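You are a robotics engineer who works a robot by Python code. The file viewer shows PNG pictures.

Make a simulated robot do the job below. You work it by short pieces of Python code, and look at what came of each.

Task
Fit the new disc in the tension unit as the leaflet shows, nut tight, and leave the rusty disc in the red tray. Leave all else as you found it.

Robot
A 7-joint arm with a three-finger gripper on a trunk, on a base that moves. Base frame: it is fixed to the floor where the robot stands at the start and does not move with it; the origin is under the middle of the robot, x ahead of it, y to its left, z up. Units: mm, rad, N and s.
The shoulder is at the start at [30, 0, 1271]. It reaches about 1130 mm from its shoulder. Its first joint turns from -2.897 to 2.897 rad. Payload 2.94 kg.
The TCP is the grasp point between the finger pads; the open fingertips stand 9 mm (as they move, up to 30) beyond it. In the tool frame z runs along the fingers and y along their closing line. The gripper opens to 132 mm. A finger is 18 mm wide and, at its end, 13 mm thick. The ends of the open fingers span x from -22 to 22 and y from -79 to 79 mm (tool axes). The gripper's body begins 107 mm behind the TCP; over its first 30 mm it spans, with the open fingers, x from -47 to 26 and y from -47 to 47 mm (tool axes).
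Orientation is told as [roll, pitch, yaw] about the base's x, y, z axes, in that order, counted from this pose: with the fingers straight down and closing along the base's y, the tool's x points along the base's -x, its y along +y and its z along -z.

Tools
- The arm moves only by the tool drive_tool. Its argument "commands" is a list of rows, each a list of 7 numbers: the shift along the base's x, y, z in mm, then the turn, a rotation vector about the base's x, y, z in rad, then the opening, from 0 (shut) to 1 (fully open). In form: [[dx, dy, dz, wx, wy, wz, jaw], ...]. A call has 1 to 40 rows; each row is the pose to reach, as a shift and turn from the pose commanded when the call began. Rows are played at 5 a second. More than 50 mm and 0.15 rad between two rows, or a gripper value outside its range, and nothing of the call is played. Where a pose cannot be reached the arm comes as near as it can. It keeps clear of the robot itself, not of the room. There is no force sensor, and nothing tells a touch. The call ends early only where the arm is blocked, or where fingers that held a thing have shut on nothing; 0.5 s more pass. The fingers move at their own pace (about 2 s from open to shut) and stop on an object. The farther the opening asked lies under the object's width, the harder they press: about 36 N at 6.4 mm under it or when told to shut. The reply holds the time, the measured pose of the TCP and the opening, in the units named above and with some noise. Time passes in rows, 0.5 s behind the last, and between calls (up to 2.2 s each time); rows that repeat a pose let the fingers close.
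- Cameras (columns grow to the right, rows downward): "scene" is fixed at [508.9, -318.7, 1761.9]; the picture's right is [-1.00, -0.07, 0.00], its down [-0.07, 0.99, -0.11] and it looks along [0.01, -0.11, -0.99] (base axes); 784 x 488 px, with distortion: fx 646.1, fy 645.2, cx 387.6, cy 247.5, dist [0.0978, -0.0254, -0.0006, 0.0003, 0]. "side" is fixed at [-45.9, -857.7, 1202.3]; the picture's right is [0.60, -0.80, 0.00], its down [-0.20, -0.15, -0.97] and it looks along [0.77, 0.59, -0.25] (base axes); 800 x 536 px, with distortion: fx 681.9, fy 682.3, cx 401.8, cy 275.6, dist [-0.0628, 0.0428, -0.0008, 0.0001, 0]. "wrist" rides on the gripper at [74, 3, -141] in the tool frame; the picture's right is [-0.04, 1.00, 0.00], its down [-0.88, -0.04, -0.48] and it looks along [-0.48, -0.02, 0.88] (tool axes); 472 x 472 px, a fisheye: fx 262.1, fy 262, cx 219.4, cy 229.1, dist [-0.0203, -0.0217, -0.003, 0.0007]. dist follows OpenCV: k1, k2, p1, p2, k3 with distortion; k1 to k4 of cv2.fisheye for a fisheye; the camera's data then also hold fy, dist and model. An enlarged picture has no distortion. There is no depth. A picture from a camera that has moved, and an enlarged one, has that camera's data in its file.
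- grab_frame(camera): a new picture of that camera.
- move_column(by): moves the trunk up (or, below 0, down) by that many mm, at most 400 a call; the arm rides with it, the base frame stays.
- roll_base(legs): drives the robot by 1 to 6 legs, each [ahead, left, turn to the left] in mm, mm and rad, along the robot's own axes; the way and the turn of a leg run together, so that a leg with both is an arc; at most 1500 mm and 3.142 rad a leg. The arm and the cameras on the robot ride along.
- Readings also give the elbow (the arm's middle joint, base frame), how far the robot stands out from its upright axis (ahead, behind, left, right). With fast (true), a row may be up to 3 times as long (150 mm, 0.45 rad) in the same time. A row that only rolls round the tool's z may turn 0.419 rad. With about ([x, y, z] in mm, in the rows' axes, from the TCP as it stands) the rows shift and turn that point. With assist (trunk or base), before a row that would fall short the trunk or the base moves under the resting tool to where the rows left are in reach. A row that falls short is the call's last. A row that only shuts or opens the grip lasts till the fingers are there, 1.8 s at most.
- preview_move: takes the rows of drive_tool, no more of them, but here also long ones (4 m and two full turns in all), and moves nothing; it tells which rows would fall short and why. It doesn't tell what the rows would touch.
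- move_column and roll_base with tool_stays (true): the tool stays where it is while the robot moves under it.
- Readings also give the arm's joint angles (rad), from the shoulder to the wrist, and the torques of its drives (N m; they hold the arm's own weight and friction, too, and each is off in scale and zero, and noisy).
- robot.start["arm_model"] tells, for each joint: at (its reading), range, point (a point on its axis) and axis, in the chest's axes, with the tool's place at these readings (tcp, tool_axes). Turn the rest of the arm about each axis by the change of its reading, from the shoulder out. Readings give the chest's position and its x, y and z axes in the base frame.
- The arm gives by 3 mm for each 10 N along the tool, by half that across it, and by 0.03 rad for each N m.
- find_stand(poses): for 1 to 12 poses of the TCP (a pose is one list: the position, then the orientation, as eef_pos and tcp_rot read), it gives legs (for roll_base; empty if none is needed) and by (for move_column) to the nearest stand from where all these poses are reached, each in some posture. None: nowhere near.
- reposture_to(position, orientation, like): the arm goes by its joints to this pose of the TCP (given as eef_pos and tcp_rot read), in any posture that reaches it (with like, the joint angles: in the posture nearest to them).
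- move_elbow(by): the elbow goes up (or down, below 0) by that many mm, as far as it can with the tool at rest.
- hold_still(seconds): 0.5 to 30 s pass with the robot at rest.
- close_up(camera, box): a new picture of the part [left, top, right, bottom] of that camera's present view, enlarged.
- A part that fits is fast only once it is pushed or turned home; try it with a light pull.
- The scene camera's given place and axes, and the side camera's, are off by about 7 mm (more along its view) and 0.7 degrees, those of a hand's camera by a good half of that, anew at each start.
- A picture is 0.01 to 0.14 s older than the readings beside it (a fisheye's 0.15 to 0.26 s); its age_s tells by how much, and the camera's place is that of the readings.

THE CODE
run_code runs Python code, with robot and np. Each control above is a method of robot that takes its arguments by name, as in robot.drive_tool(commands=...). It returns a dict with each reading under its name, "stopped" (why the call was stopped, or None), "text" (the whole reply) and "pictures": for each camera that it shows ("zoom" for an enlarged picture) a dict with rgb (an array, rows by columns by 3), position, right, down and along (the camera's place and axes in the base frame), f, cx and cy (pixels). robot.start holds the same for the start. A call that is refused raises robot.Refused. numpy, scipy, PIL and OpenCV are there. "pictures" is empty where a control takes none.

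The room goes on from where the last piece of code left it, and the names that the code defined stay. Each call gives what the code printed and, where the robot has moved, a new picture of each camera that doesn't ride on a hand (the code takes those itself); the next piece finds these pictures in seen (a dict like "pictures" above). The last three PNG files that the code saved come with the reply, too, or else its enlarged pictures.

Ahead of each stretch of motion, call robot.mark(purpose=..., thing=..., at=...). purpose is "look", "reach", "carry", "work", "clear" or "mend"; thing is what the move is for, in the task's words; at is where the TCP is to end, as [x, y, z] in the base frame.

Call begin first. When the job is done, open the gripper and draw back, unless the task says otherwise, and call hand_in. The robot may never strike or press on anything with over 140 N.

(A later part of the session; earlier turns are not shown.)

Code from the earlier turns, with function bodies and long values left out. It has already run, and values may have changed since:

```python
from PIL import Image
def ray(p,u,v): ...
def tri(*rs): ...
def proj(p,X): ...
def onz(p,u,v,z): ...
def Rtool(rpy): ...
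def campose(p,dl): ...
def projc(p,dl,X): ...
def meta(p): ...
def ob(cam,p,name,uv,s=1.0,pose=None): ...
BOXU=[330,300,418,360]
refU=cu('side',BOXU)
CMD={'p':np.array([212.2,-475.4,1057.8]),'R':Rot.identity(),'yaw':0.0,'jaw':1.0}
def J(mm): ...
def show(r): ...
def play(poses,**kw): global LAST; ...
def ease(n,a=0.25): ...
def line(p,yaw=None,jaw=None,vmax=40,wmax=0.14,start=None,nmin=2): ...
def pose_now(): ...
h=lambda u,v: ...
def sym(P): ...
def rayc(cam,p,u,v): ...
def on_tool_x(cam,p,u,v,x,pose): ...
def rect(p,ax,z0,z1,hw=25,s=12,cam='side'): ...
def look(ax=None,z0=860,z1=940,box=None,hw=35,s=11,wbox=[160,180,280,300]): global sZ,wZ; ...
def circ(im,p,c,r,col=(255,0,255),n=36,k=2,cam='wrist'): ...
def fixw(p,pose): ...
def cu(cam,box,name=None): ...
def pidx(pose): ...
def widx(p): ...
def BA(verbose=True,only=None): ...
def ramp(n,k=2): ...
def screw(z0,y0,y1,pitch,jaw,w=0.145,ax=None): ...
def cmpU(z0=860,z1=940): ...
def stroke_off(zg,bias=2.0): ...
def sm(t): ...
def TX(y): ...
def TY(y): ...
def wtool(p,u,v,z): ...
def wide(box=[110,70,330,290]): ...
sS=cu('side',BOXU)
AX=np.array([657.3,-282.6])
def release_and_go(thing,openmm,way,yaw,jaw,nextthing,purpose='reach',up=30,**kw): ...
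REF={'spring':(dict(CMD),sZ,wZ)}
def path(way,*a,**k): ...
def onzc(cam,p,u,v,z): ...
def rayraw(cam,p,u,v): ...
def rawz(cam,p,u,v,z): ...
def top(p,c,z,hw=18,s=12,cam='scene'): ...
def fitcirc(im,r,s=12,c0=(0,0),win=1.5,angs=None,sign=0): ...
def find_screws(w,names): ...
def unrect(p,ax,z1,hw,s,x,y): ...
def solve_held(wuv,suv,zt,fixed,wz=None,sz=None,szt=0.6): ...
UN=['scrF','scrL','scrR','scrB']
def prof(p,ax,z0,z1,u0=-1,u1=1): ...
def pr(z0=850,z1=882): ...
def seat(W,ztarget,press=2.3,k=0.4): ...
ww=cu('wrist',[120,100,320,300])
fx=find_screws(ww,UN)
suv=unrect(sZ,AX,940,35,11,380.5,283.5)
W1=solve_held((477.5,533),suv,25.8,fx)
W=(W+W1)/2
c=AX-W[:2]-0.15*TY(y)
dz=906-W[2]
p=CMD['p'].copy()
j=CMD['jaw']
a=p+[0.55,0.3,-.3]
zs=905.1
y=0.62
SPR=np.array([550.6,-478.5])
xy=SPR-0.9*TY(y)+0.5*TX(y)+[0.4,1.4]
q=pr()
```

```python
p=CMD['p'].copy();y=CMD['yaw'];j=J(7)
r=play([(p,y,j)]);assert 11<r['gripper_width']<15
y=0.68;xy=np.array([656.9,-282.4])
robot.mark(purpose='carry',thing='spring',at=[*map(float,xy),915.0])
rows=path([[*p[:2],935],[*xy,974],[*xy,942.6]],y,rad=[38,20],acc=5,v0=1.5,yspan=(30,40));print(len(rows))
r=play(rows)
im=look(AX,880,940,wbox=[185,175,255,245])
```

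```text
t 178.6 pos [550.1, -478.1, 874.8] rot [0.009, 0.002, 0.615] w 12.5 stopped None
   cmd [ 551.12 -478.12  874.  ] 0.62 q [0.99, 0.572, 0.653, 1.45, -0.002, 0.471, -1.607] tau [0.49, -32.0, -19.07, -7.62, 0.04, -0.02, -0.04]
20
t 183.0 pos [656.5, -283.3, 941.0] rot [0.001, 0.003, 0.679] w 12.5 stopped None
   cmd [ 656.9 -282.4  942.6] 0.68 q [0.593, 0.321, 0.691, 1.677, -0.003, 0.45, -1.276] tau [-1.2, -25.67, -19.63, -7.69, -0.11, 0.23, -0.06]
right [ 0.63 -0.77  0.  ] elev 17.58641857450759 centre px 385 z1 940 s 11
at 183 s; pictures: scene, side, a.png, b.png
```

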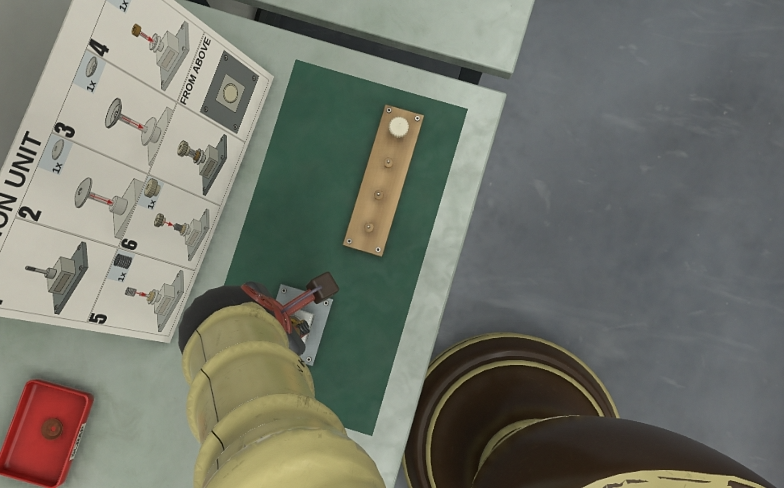

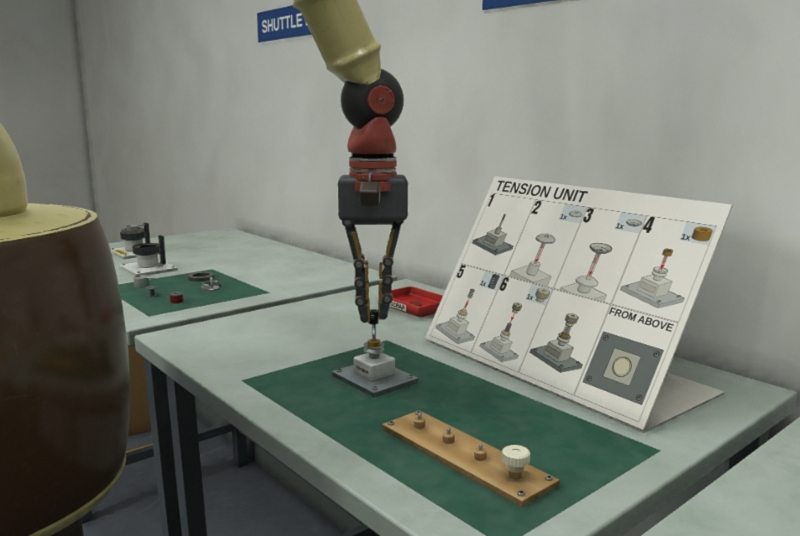

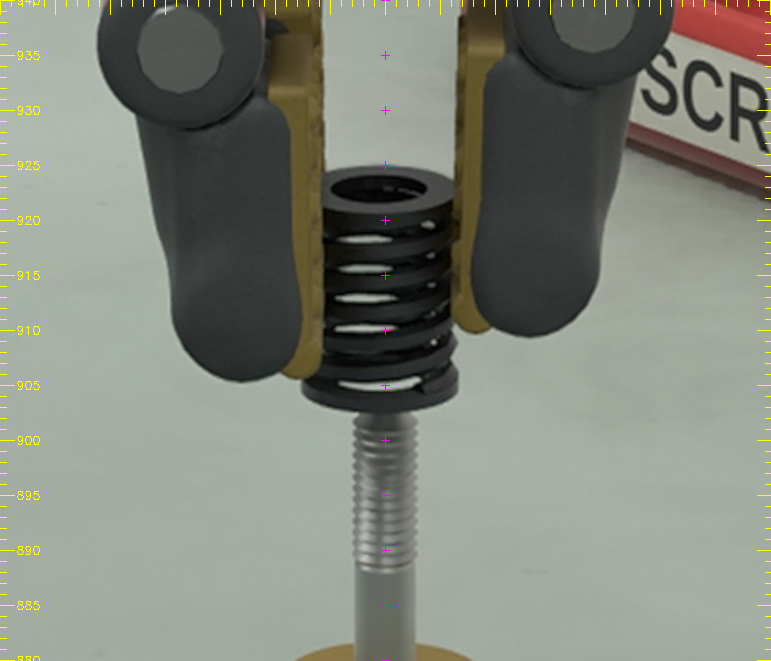

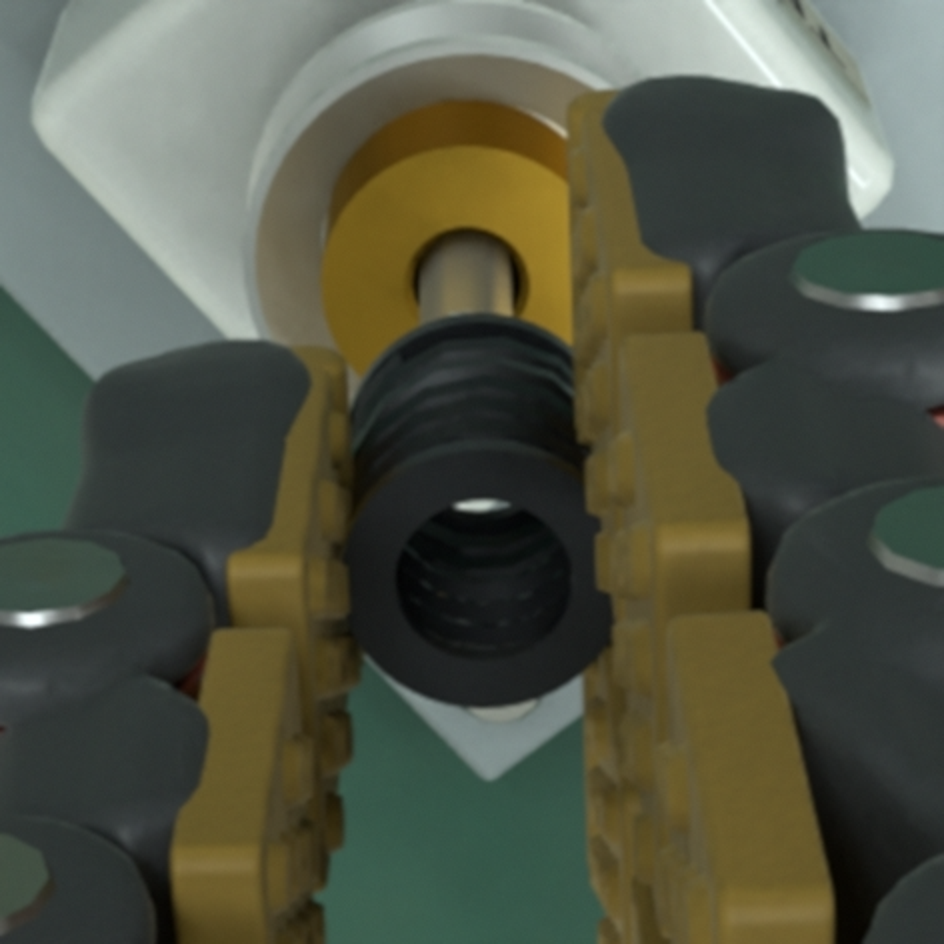

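```python
ww=cu('wrist',[120,100,320,300]);fx=find_screws(ww,UN)
suv=unrect(sZ,AX,940,35,11,379,189)
W=solve_held((483.5,577),suv,19.5,fx+[(np.array([*AX,878.6]),wZ,np.array(h(467,284)),1.5)])
p=CMD['p'].copy();y=CMD['yaw'];j=CMD['jaw'];c=(AX-W[:2])*0.75;zs=p[2]-(W[2]-896.6);print(c,zs)
assert np.linalg.norm(c)<2
a=p+[*c,-.6]
r=play([(a,y,j)]+path([[*a[:2],zs-1.8]],start=(a,y,j),vmax=4.5,acc=1.5,v0=0.7))
im=look(AX,860,920,wbox=[185,175,255,245]);q=pr(850,905);print([(float(a),float(b)) for a,b in prof(REF['spring'][1],AX,850,905)])
```

```text
scrF [0.3 2.5] 105
   scrL [-0.4  0.8] 108
   scrR [1.2 1.7] 66
   scrB [ 4.6 -6.5] 1
res [ 0.01 -0.46  0.03 -0.71  0.02  0.29 -0.47  0.05 -0.35  0.65 -0.46 -0.12
  1.63]
hand [ 655.91 -284.24  942.89] hand-cmd [-0.99 -1.84  0.29] drot [ 0.65  1.69 -1.67] in tool [-0.32  0.97 19.51] held [ 655.47 -283.29  923.38] off axis [-1.83 -0.69]
[1.38 0.52] 915.8191020428266
t 185.7 pos [659.1, -281.9, 915.6] rot [0.001, 0.001, 0.679] w 12.5 stopped None
   cmd [ 658.28 -281.88  914.02] 0.68 q [0.59, 0.386, 0.682, 1.667, -0.002, 0.403, -1.274] tau [0.39, -25.58, -17.73, -6.5, -0.1, 0.29, -0.18]
right [ 0.63 -0.77  0.  ] elev 18.718258119376838 centre px 385 z1 920 s 11
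[(903.8, 8.9), (902.7, 6.0), (902.25, 2.9), (901.2, 3.7), (900.75, 15.1), (900.4, 8.7), (899.8, 9.5), (899.4, 9.1), (898.8, 11.7), (898.45, 11.3), (897.8, 13.3), (897.45, 13.1), (896.8, 15.8), (896.45, 12.9), (895.7, 18.6), (895.3, 2.4), (894.85, 2.2), (893.0, 7.6), (892.55, 5.3), (891.95, 6.5), (891.5, 6.4), (890.3, 6.2), (889.9, 10.0), (889.4, 10.9), (888.8, 6.6), (887.6, 6.2), (887.2, 3.6), (886.6, 4.1), (886.05, 6.0), (884.9, 4.6), (884.55, 4.3), (884.0, 2.6), (883.1, 2.9), (882.05, 4.8), (881.3, 2.9), (880.65, 6.4), (879.5, 7.5), (879.1, 8.2), (878.65, 4.4), (877.65, 2.1), (876.4, 2.0), (875.5, 13.2), (868.35, 11.3), (866.4, 2.2), (865.05, 3.3), (863.0, 2.7), (862.35, 2.7), (860.2, 10.1), (851.35, 8.5), (850.8, 2.1)]
[(903.85, 9.3), (902.7, 7.2), (902.25, 2.6), (901.2, 3.4), (900.8, 16.3), (900.4, 7.5), (899.8, 8.1), (899.45, 8.1), (898.8, 9.6), (898.45, 10.1), (897.85, 10.4), (897.45, 11.0), (896.85, 10.7), (896.45, 11.3), (895.8, 14.5), (895.25, 6.3), (894.65, 2.4), (892.85, 7.7), (892.45, 18.7), (891.8, 21.3), (891.45, 8.9), (890.2, 8.1), (889.8, 7.8), (889.25, 6.2), (888.7, 7.5), (887.5, 8.3), (887.1, 10.7), (886.45, 10.6), (886.0, 7.4), (884.8, 5.0), (884.4, 10.3), (883.75, 9.2), (883.0, 3.1), (882.05, 3.3), (881.7, 6.6), (881.15, 9.1), (880.6, 6.5), (879.45, 4.8), (877.5, 4.0), (876.15, 4.6), (875.65, 12.2), (875.25, 2.3), (868.25, 5.0), (866.3, 6.1), (864.95, 5.9), (863.2, 2.2), (861.8, 3.6), (861.3, 2.3), (860.25, 9.6), (851.35, 7.9), (850.15, 2.6)]
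at 186 s; pictures: scene, side, a.png, b.png
```

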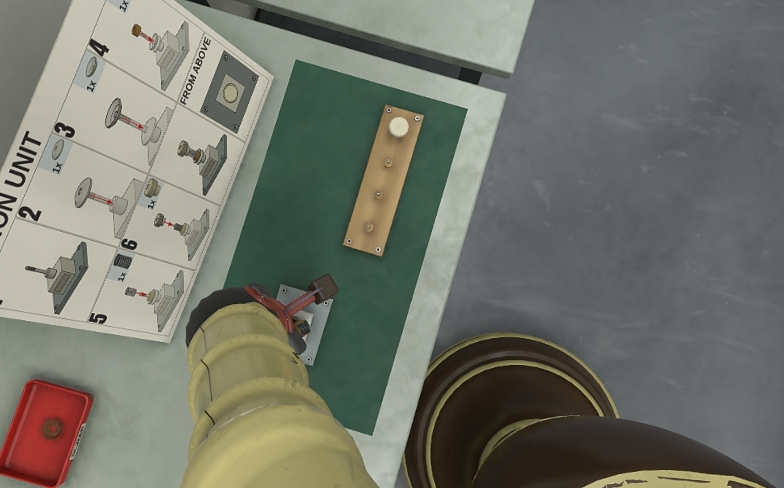

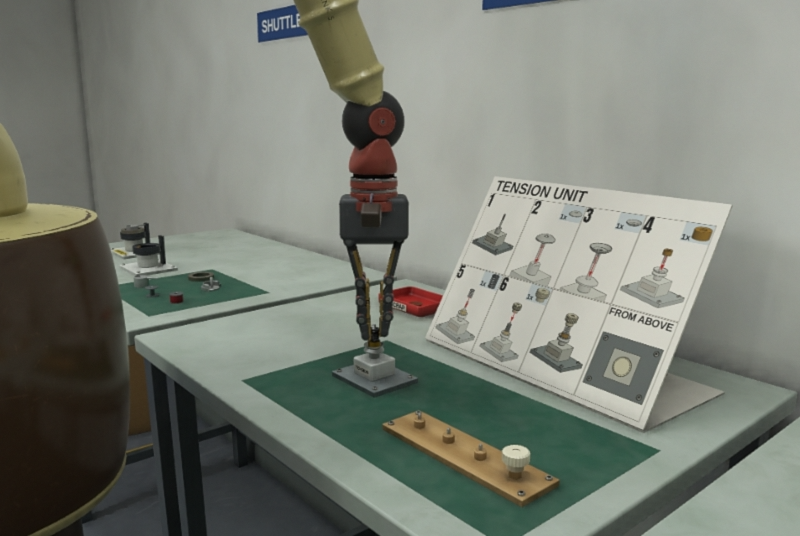

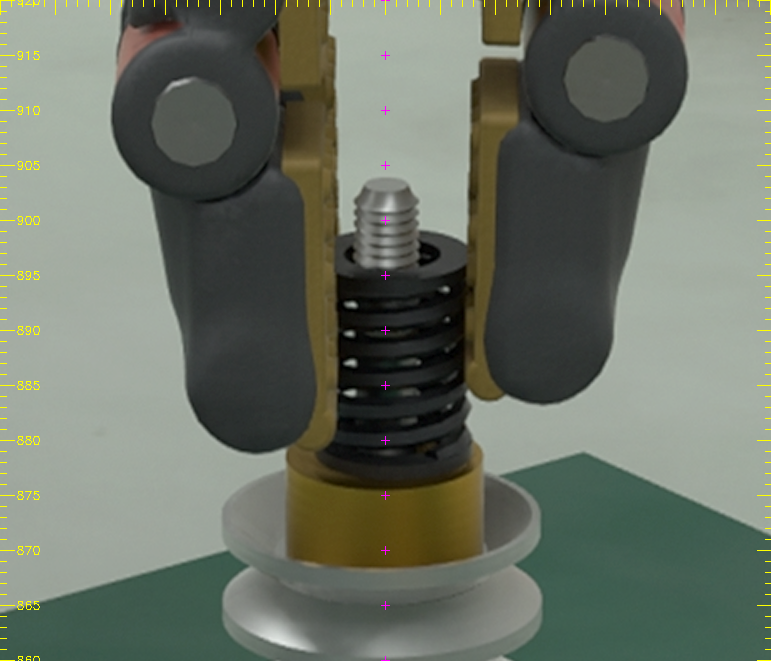

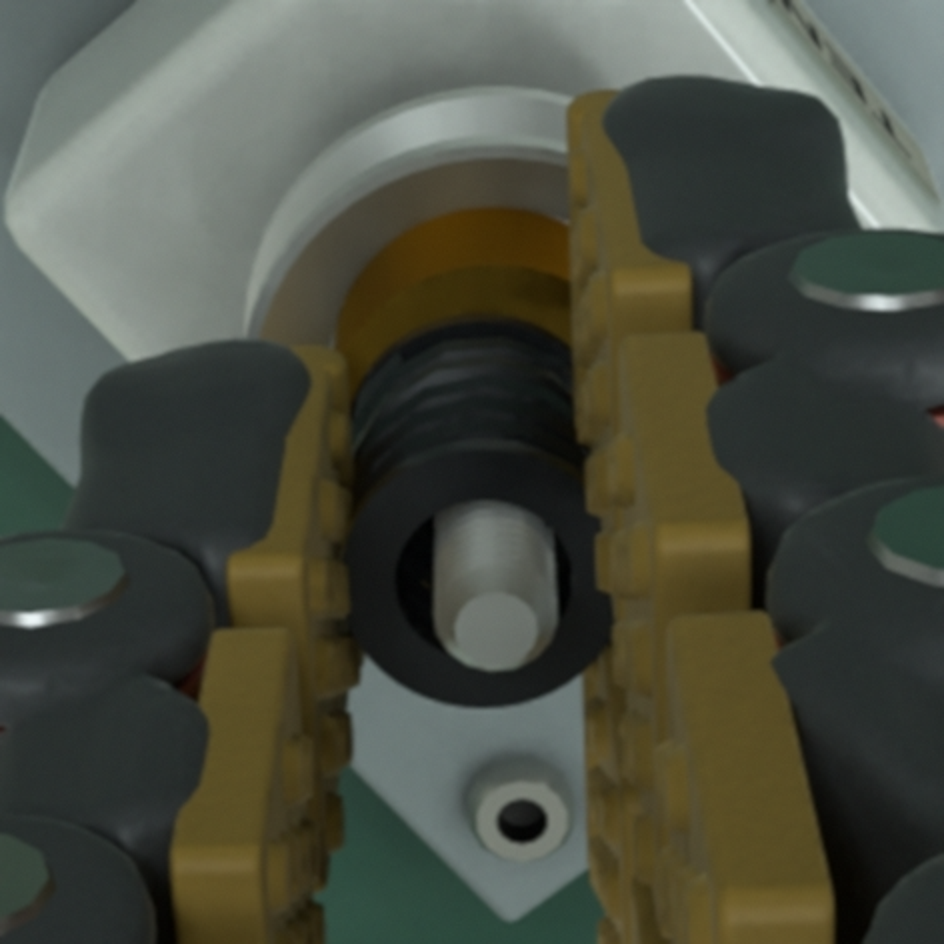

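```python
r=play([(np.array([*(CMD['p'][:2]+[-.35,0]),zs-0.3]),CMD['yaw'],CMD['jaw'])])
y=0.5;NT=np.array([527.1,-575.4]);xy=NT-0.4*TY(y)+0.0*TX(y)+[0.7,1.1]
r=release_and_go('spring',24,[[*CMD['p'][:2],965],[*xy,925],[*xy,872.0]],y,J(39),'nut',rad=[22,25],up=30)
im=look(NT,825,885)
q=cu('side',BOXU);Image.fromarray(np.hstack([rect(sS,AX,848,908,18,12),rect(q,AX,848,908,18,12)])).save('c.png')
```

```text
t 186.3 pos [657.6, -281.5, 915.1] rot [0.001, 0.003, 0.679] w 12.5 stopped None
   cmd [ 657.93 -281.88  915.52] 0.68 q [0.588, 0.384, 0.682, 1.67, -0.003, 0.403, -1.271] tau [0.73, -27.07, -18.93, -7.2, -0.06, 0.25, -0.13]
t 187.1 pos [657.4, -281.9, 915.6] rot [0.003, 0.003, 0.679] w 23.6 stopped None
   cmd [ 657.93 -281.88  915.52] 0.68 q [0.59, 0.384, 0.682, 1.669, -0.002, 0.407, -1.272] tau [0.33, -27.23, -18.99, -6.43, -0.03, 0.02, -0.08]
20
t 191.2 pos [527.4, -576.0, 871.5] rot [0.006, 0.002, 0.499] w 39.7 stopped None
   cmd [ 527.99 -574.65  872.  ] 0.5 q [1.103, 0.728, 0.546, 1.276, -0.002, 0.593, -1.604] tau [-0.44, -34.87, -21.75, -9.24, 0.03, 0.08, -0.06]
right [ 0.44 -0.9   0.  ] elev 28.139570004592596 centre px 385 z1 885 s 11
right [ 0.63 -0.77  0.  ] elev 19.390221672372178 centre px 216 z1 908 s 12
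right [ 0.63 -0.77  0.  ] elev 19.390221672372178 centre px 216 z1 908 s 12
at 191 s; pictures: scene, side, a.png, b.png, c.png
```

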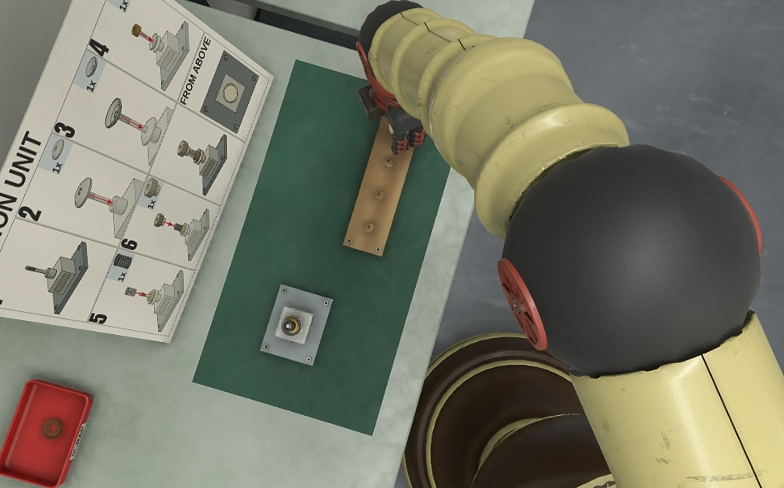

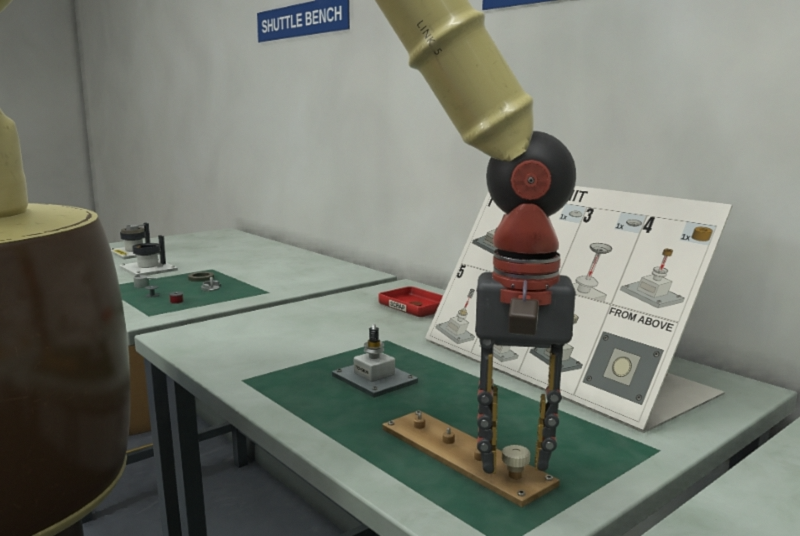

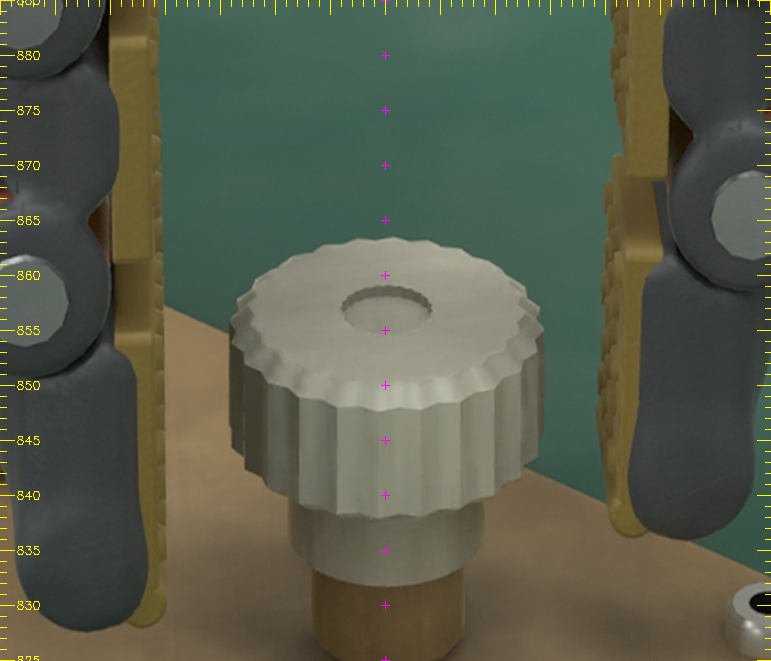

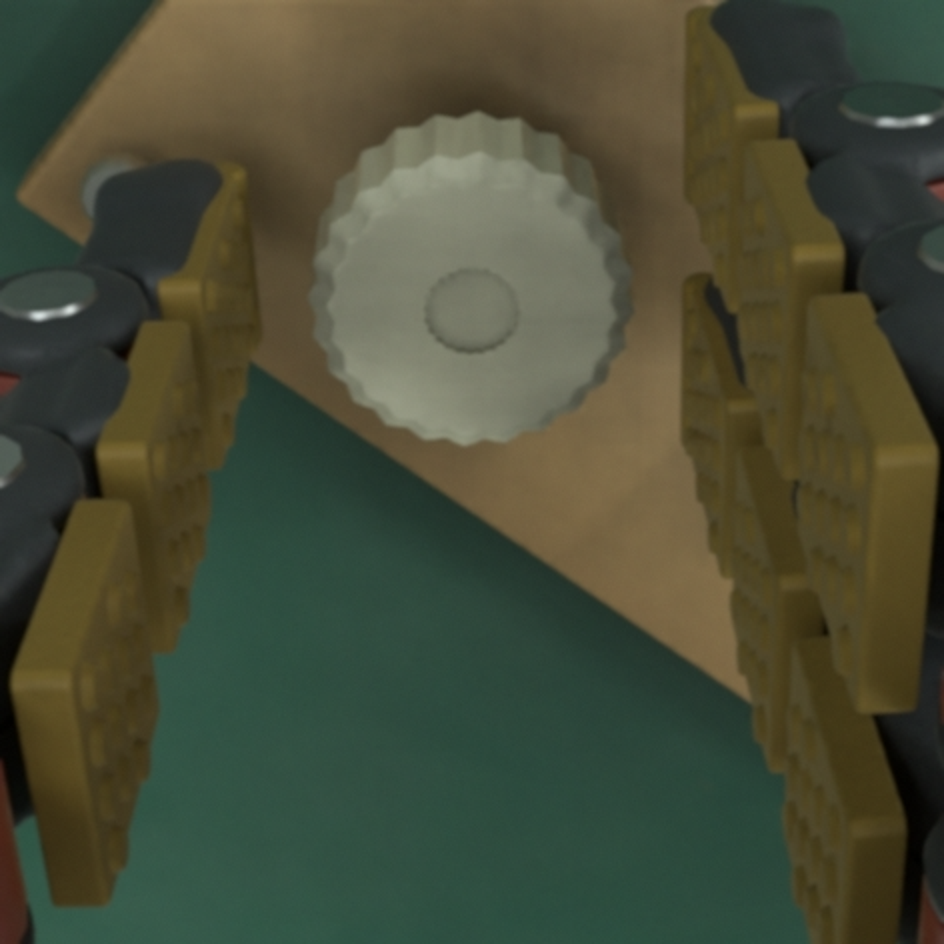

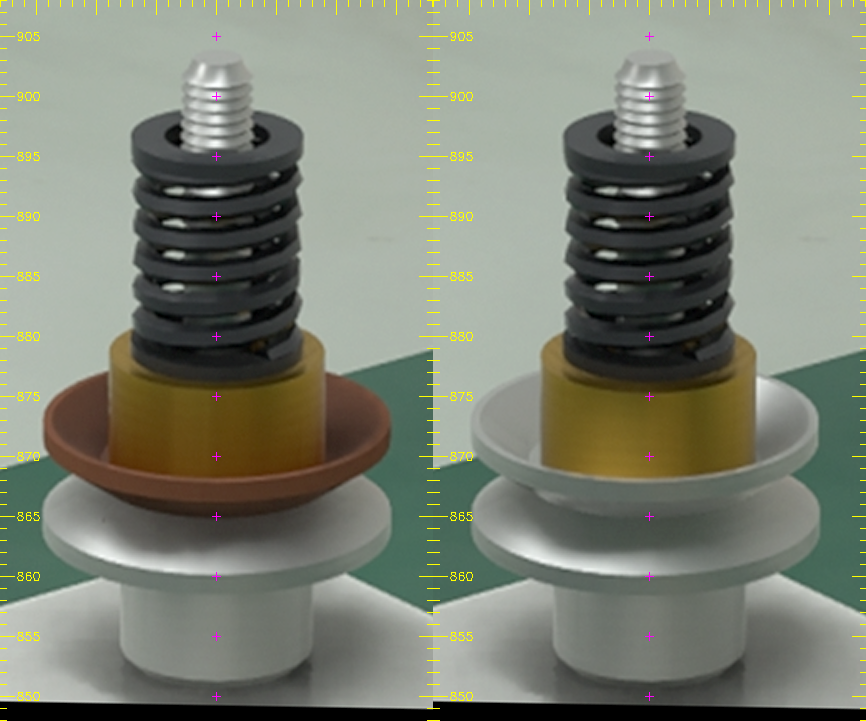

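```python
p=CMD['p'].copy();y=CMD['yaw'];j=J(20)
r=play([(p,y,j)]);assert 25<r['gripper_width']<30
im=look(NT,825,885);Image.fromarray(rect(sZ,NT,825,885,35,11)).save('c.png')
y=2.27;xy=AX-0.4*TY(y)-0.2*TX(y)+[0.1,1.7]
robot.mark(purpose='carry',thing='nut',at=[*map(float,xy),936.0])
rows=path([[*p[:2],930],[*xy,972],[*xy,940.5]],y,rad=[35,20],acc=5,v0=1.5,yspan=(22,22));print(len(rows))
r=play(rows)
im=look(AX,880,940,wbox=[185,185,255,255])
```

```text
t 192.8 pos [527.1, -576.1, 871.6] rot [0.01, 0.003, 0.498] w 27.1 stopped None
   cmd [ 527.99 -574.65  872.  ] 0.5 q [1.103, 0.73, 0.545, 1.274, -0.003, 0.597, -1.602] tau [-0.71, -35.15, -21.13, -8.37, 0.08, 0.07, -0.12]
right [ 0.44 -0.9   0.  ] elev 28.139570004592596 centre px 385 z1 885 s 11
right [ 0.44 -0.9   0.  ] elev 28.139570004592596 centre px 385 z1 885 s 11
25
t 198.0 pos [657.6, -281.7, 939.9] rot [0.001, 0.003, 2.267] w 27.1 stopped None
   cmd [ 657.58 -280.49  940.5 ] 2.27 q [0.59, 0.33, 0.677, 1.691, -0.003, 0.438, -2.857] tau [0.07, -26.26, -18.87, -7.21, -0.14, 0.03, -0.02]
right [ 0.63 -0.77  0.  ] elev 17.58641857450759 centre px 385 z1 940 s 11
at 198 s; pictures: scene, side, c.png, a.png, b.png
```

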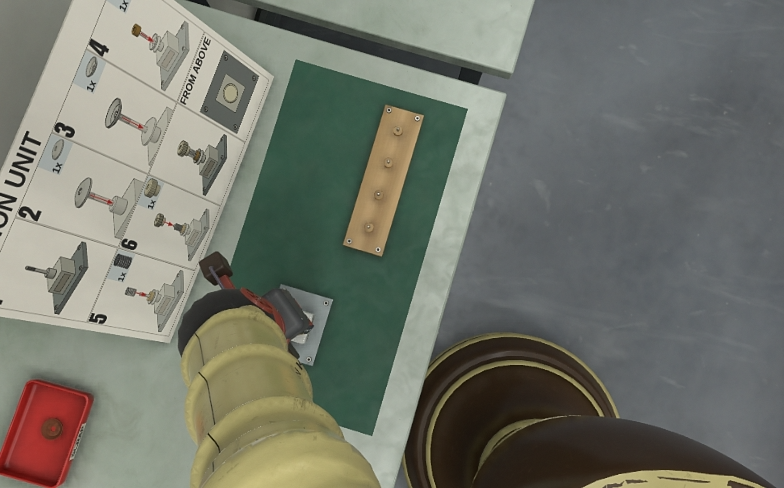

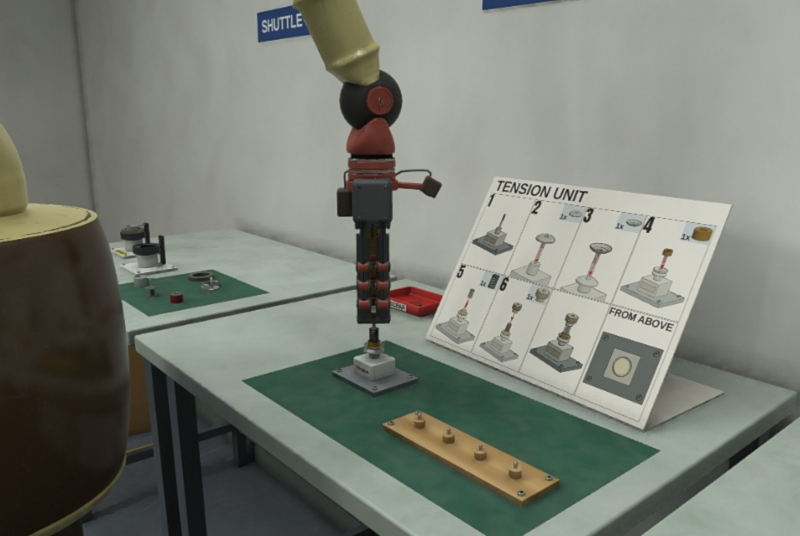

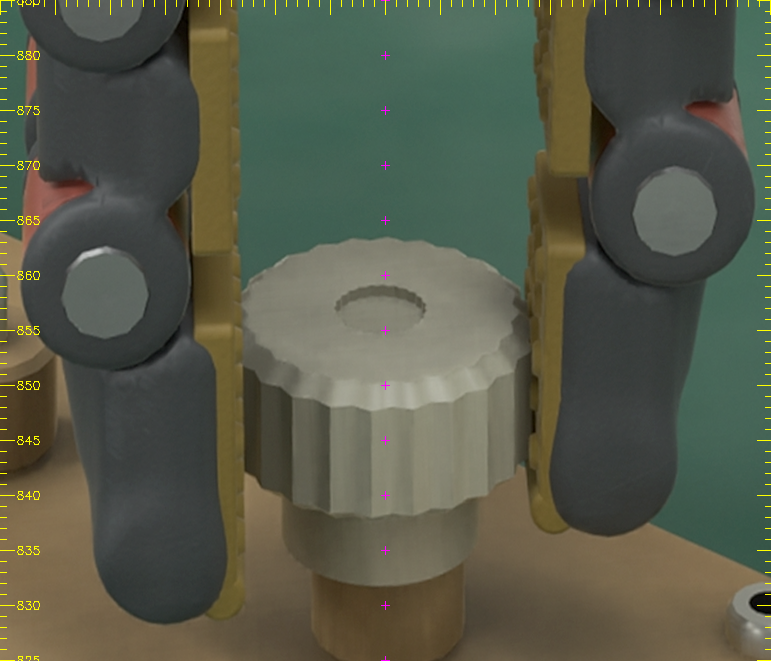

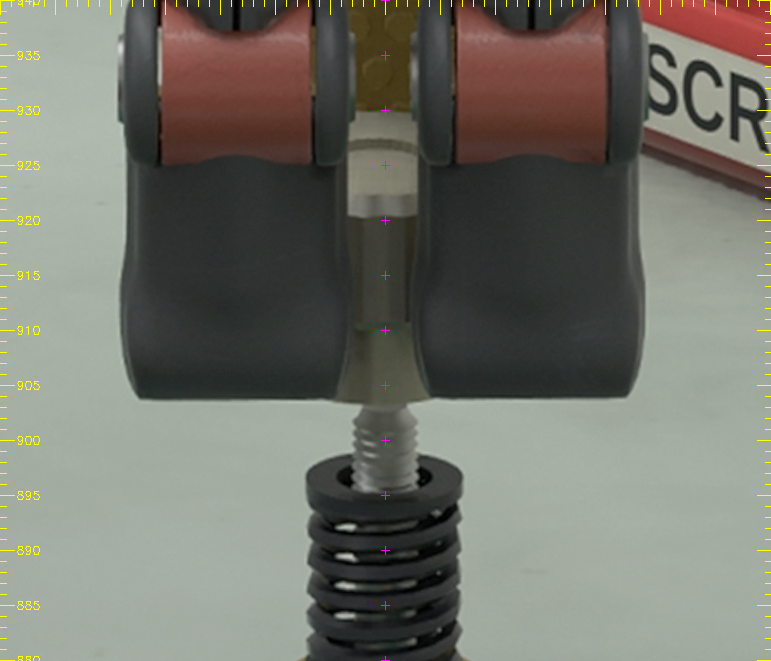

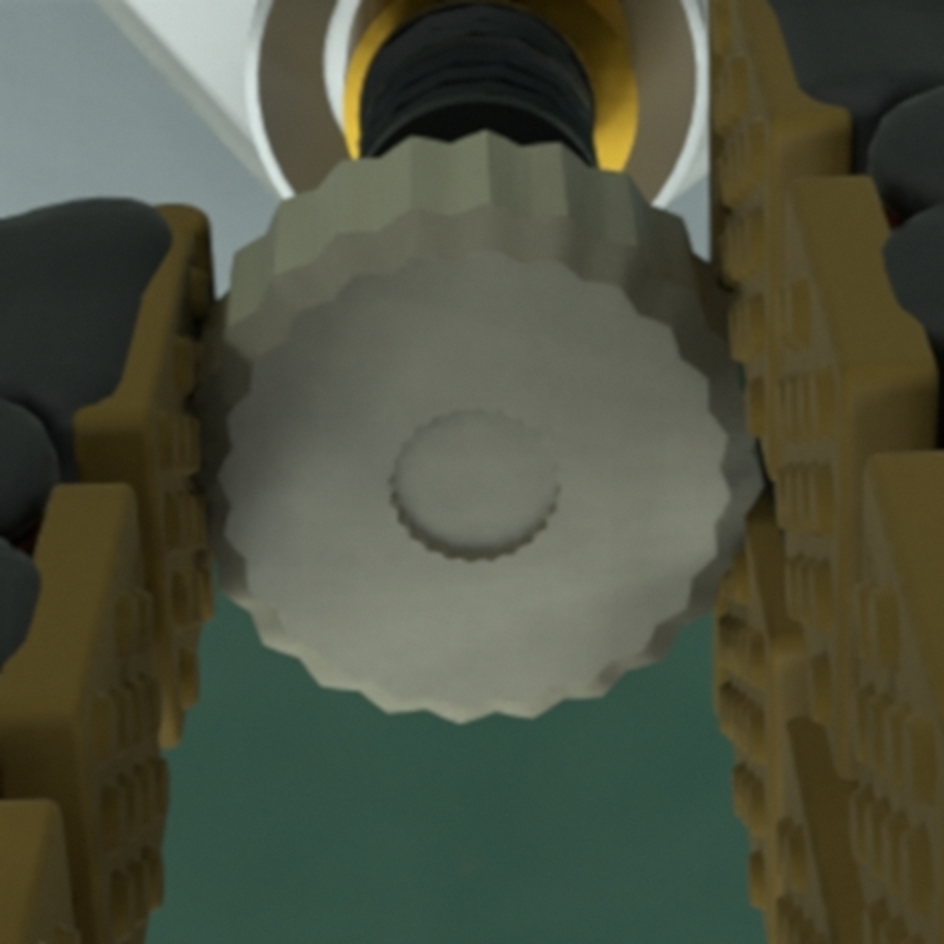

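```python
ww=cu('wrist',[120,100,320,300]);fx=find_screws(ww,UN)
suv=unrect(sZ,AX,940,35,11,381,152)
W=solve_held((474,485),suv,15.0,fx)
p=CMD['p'].copy();y=CMD['yaw'];j=CMD['jaw'];c=(AX-W[:2]);print(c)
assert np.linalg.norm(c)<2
ZOFF=p[2]-W[2]   # command z minus nut top
dz=(916.8+3.4+ZOFF)-p[2];print(ZOFF,dz)
r=play([(p+[*(a*c*.85),z*dz],y,j) for a,z in((.6,.04),(1,.15),(1,.35),(1,.55),(1,.75),(1,.92),(1,.985),(1,1))])
im=look(AX,880,940,wbox=[185,185,255,255])
```

```text
scrF [ 0.2 -2.6] 118
   scrL [3.5 3.8] -1
   scrR [ 0.9 -1.6] 131
   scrB [ 2.3 -1.8] 145
res [-0.06  0.21 -2.06 -2.94 -1.51  2.12  2.18 -0.16  0.6  -2.42  1.5 ]
hand [ 658.11 -281.55  941.09] hand-cmd [ 0.54 -1.06  0.59] drot [ 4.88  3.04 -3.08] in tool [-0.35  0.51 14.97] held [ 657.48 -281.57  926.12] off axis [0.18 1.03]
[-0.18 -1.03]
14.37670752089798 -5.923292479102088
t 199.6 pos [658.1, -281.6, 934.8] rot [0.005, 0.003, 2.267] w 27.1 stopped None
   cmd [ 657.43 -281.36  934.58] 2.27 q [0.588, 0.34, 0.681, 1.684, -0.009, 0.431, -2.852] tau [0.52, -25.62, -17.64, -6.27, 0.01, 0.15, -0.05]
right [ 0.63 -0.77  0.  ] elev 17.58641857450759 centre px 385 z1 940 s 11
at 200 s; pictures: scene, side, a.png, b.png
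```

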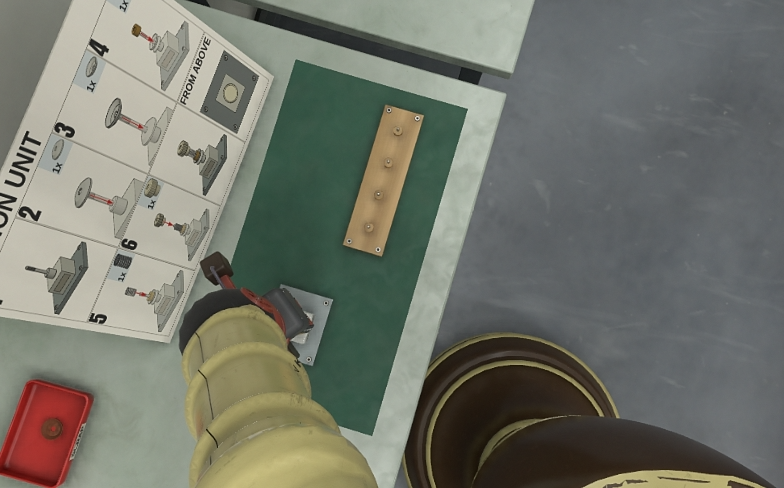

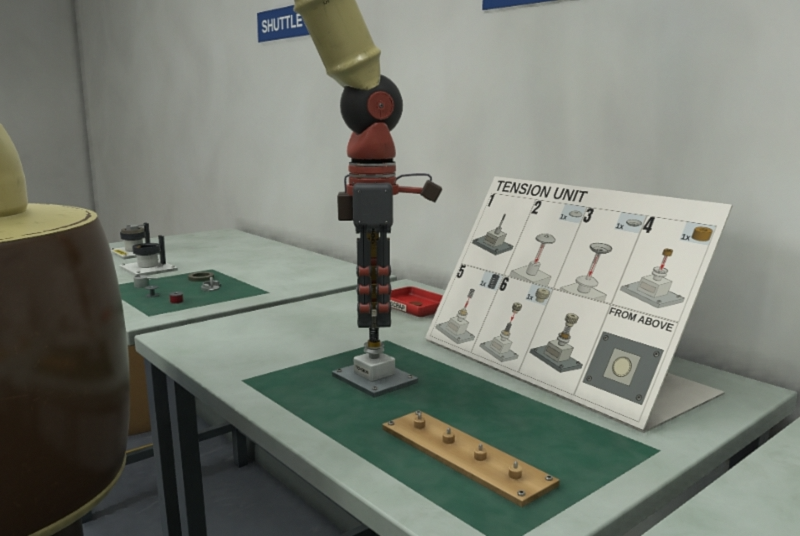

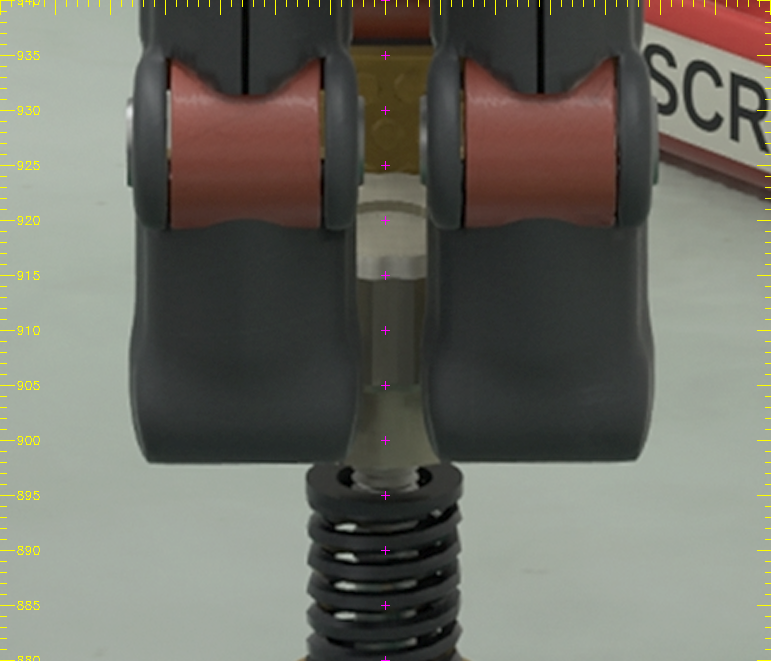

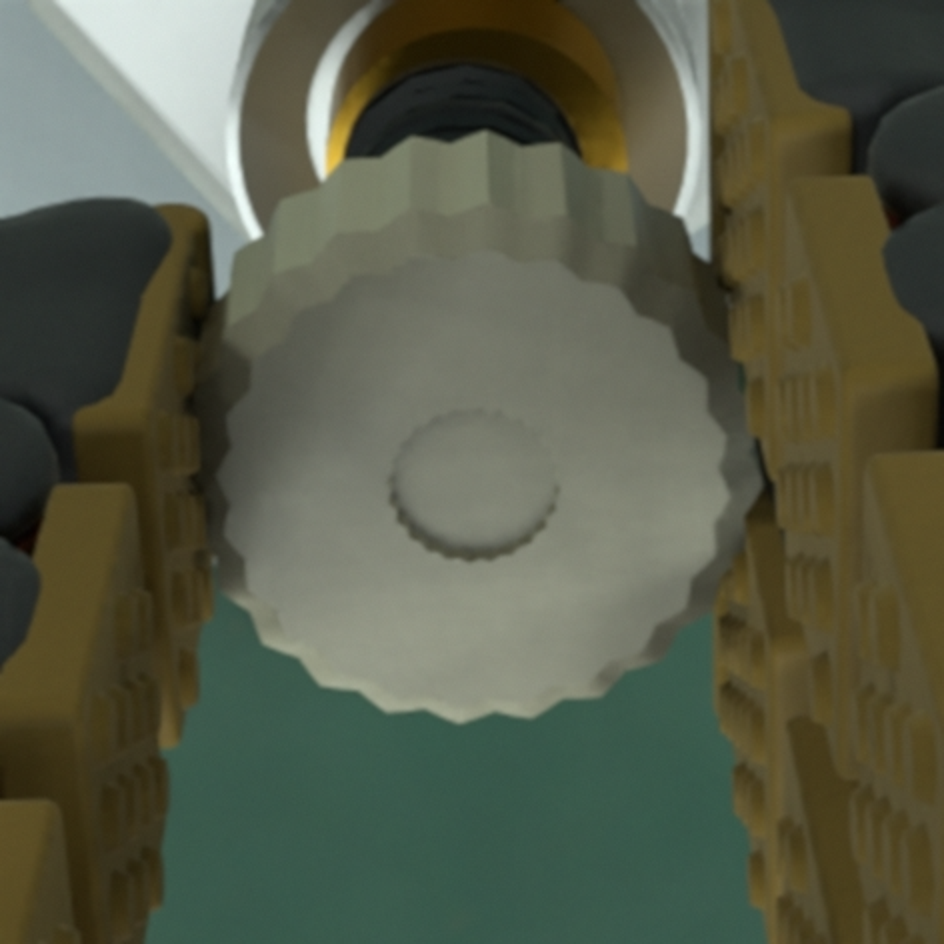

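```python
CEN=np.array([656.95,-281.25])
def turn(z0,z1,y0,y1,jaw,w,ecc=0.4,zlead=0):
    n=3
    while np.diff(np.r_[0,ramp(n)]).max()*abs(y1-y0)>w: n+=1
    return [(np.array([*(CEN-ecc*TY(y0+(y1-y0)*k)),z0+(z1-z0-zlead)*k+zlead*min(1,k*12)]),y0+(y1-y0)*k,jaw) for k in ramp(n)]
z0=CMD['p'][2]
robot.mark(purpose='work',thing='nut',at=[*map(float,CEN),z0-1.7])
rows=turn(z0,z0-1.7,2.27,-3.43,J(20),0.27,zlead=-0.8);print(len(rows))
r=play(rows)
def nutz():
    cmpU(860,930)
cmpU(860,930)
```

```text
24
t 204.8 pos [658.4, -282.1, 934.2] rot [0.008, 0.005, 2.851] w 27.1 stopped None
   cmd [ 657.06 -280.87  932.88] -3.43 q [0.59, 0.337, 0.688, 1.684, -0.007, 0.422, 2.847] tau [1.82, -24.62, -16.03, -4.7, -0.31, 0.34, -0.08]
right [ 0.63 -0.77  0.  ] elev 18.436677450415843 centre px 385 z1 930 s 11
right [ 0.63 -0.77  0.  ] elev 18.436677450415843 centre px 220 z1 930 s 11
right [ 0.63 -0.77  0.  ] elev 18.436677450415843 centre px 330 z1 930 s 11
at 205 s; pictures: scene, side, b.png, a.png
```

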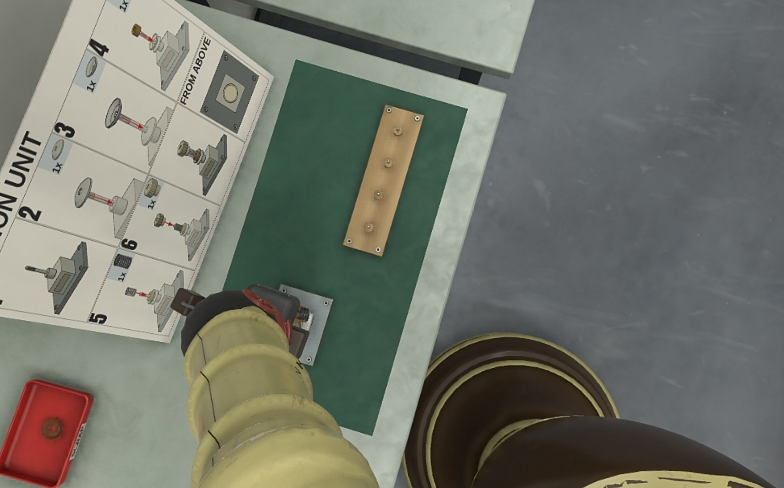

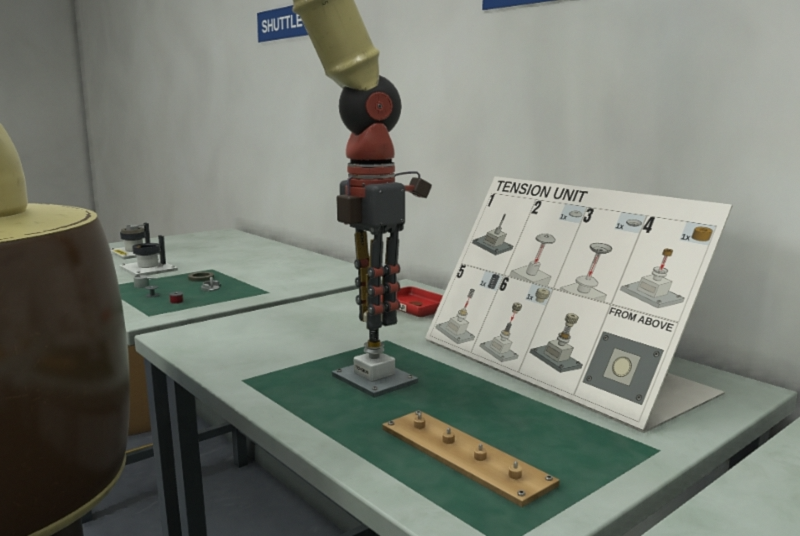

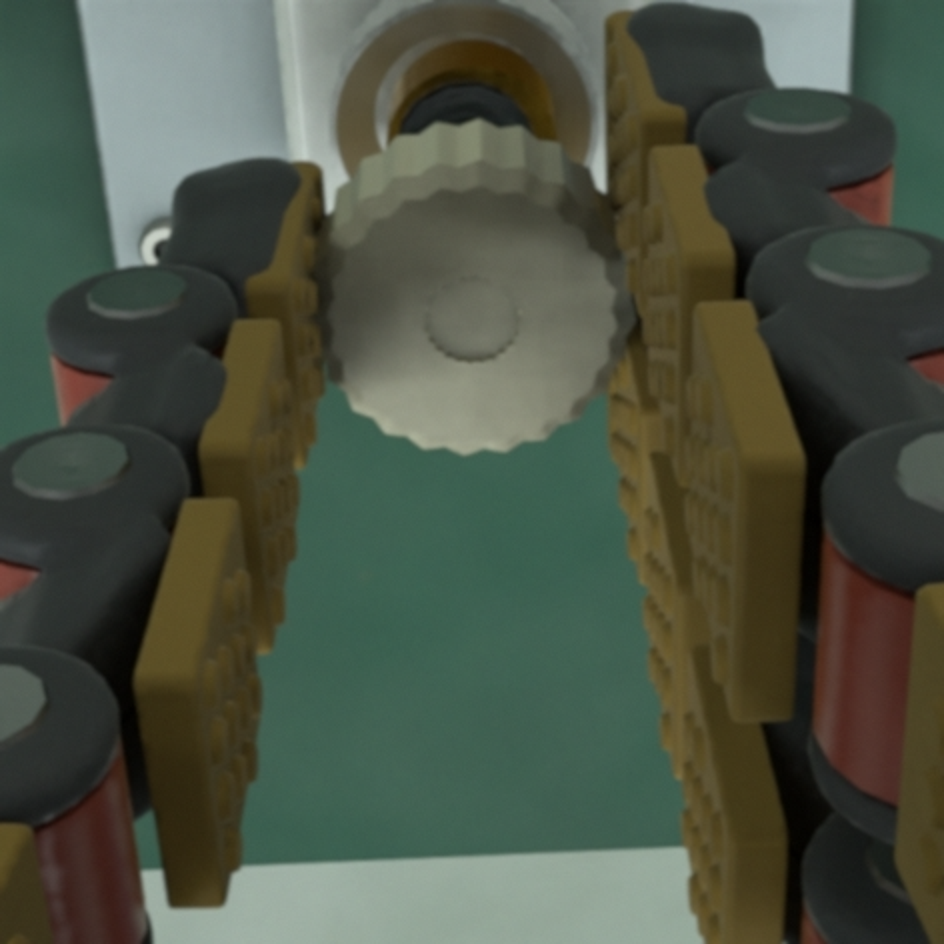

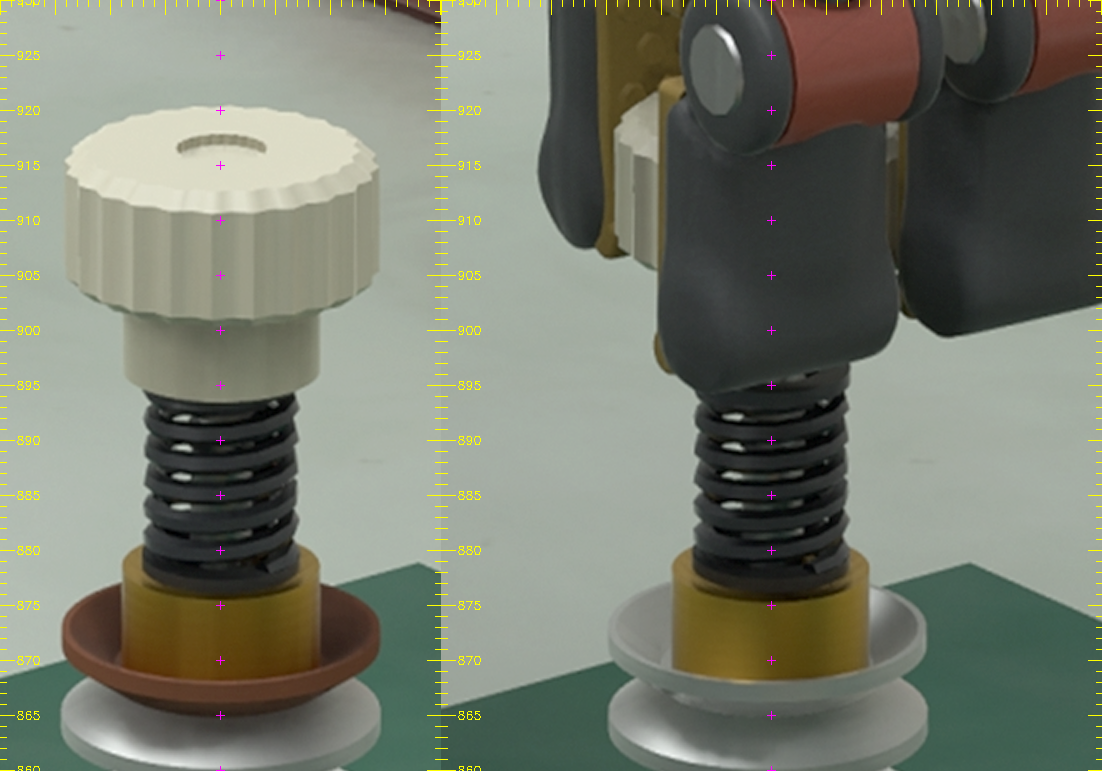

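```python
SH=[sZ]
def stroke_on(ntop,yend=-3.43,w=0.33):
    zg=ntop+14.6
    fw=turn(zg,zg-0.3-(2.33-yend)/(2*np.pi),2.33,yend,J(20),w)
    robot.mark(purpose='work',thing='nut',at=[float(v) for v in fw[-1][0]])
    o=(CMD['p'].copy(),CMD['yaw'],J(38))
    back=turn(CMD['p'][2],zg,CMD['yaw'],2.33,J(38),0.4)
    rows=[o]+back+[(back[-1][0],2.33,J(20))]+fw;print(len(rows))
    return play(rows)
CEN=np.array([657.2,-281.1])
r=stroke_on(919.9)
cmpU(860,930);SH.append(sZ)
def strip():
    import io,contextlib
    with contextlib.redirect_stdout(io.StringIO()):
        Image.fromarray(np.hstack([rect(q,AX,893,925,18,20)[:,:260] for q in [refU]+SH[-4:]])).save('c.png')
strip()
```

```text
39
t 214.6 pos [658.1, -281.7, 933.3] rot [0.007, 0.003, 2.852] w 26.6 stopped None
   cmd [ 657.31 -280.72  933.28] -3.43 q [0.59, 0.33, 0.7, 1.677, -0.009, 0.424, 2.845] tau [1.94, -26.34, -17.84, -5.5, -0.42, 0.56, -0.11]
right [ 0.63 -0.77  0.  ] elev 18.436677450415843 centre px 385 z1 930 s 11
right [ 0.63 -0.77  0.  ] elev 18.436677450415843 centre px 220 z1 930 s 11
right [ 0.63 -0.77  0.  ] elev 18.436677450415843 centre px 330 z1 930 s 11
at 215 s; pictures: scene, side, b.png, a.png, c.png
```

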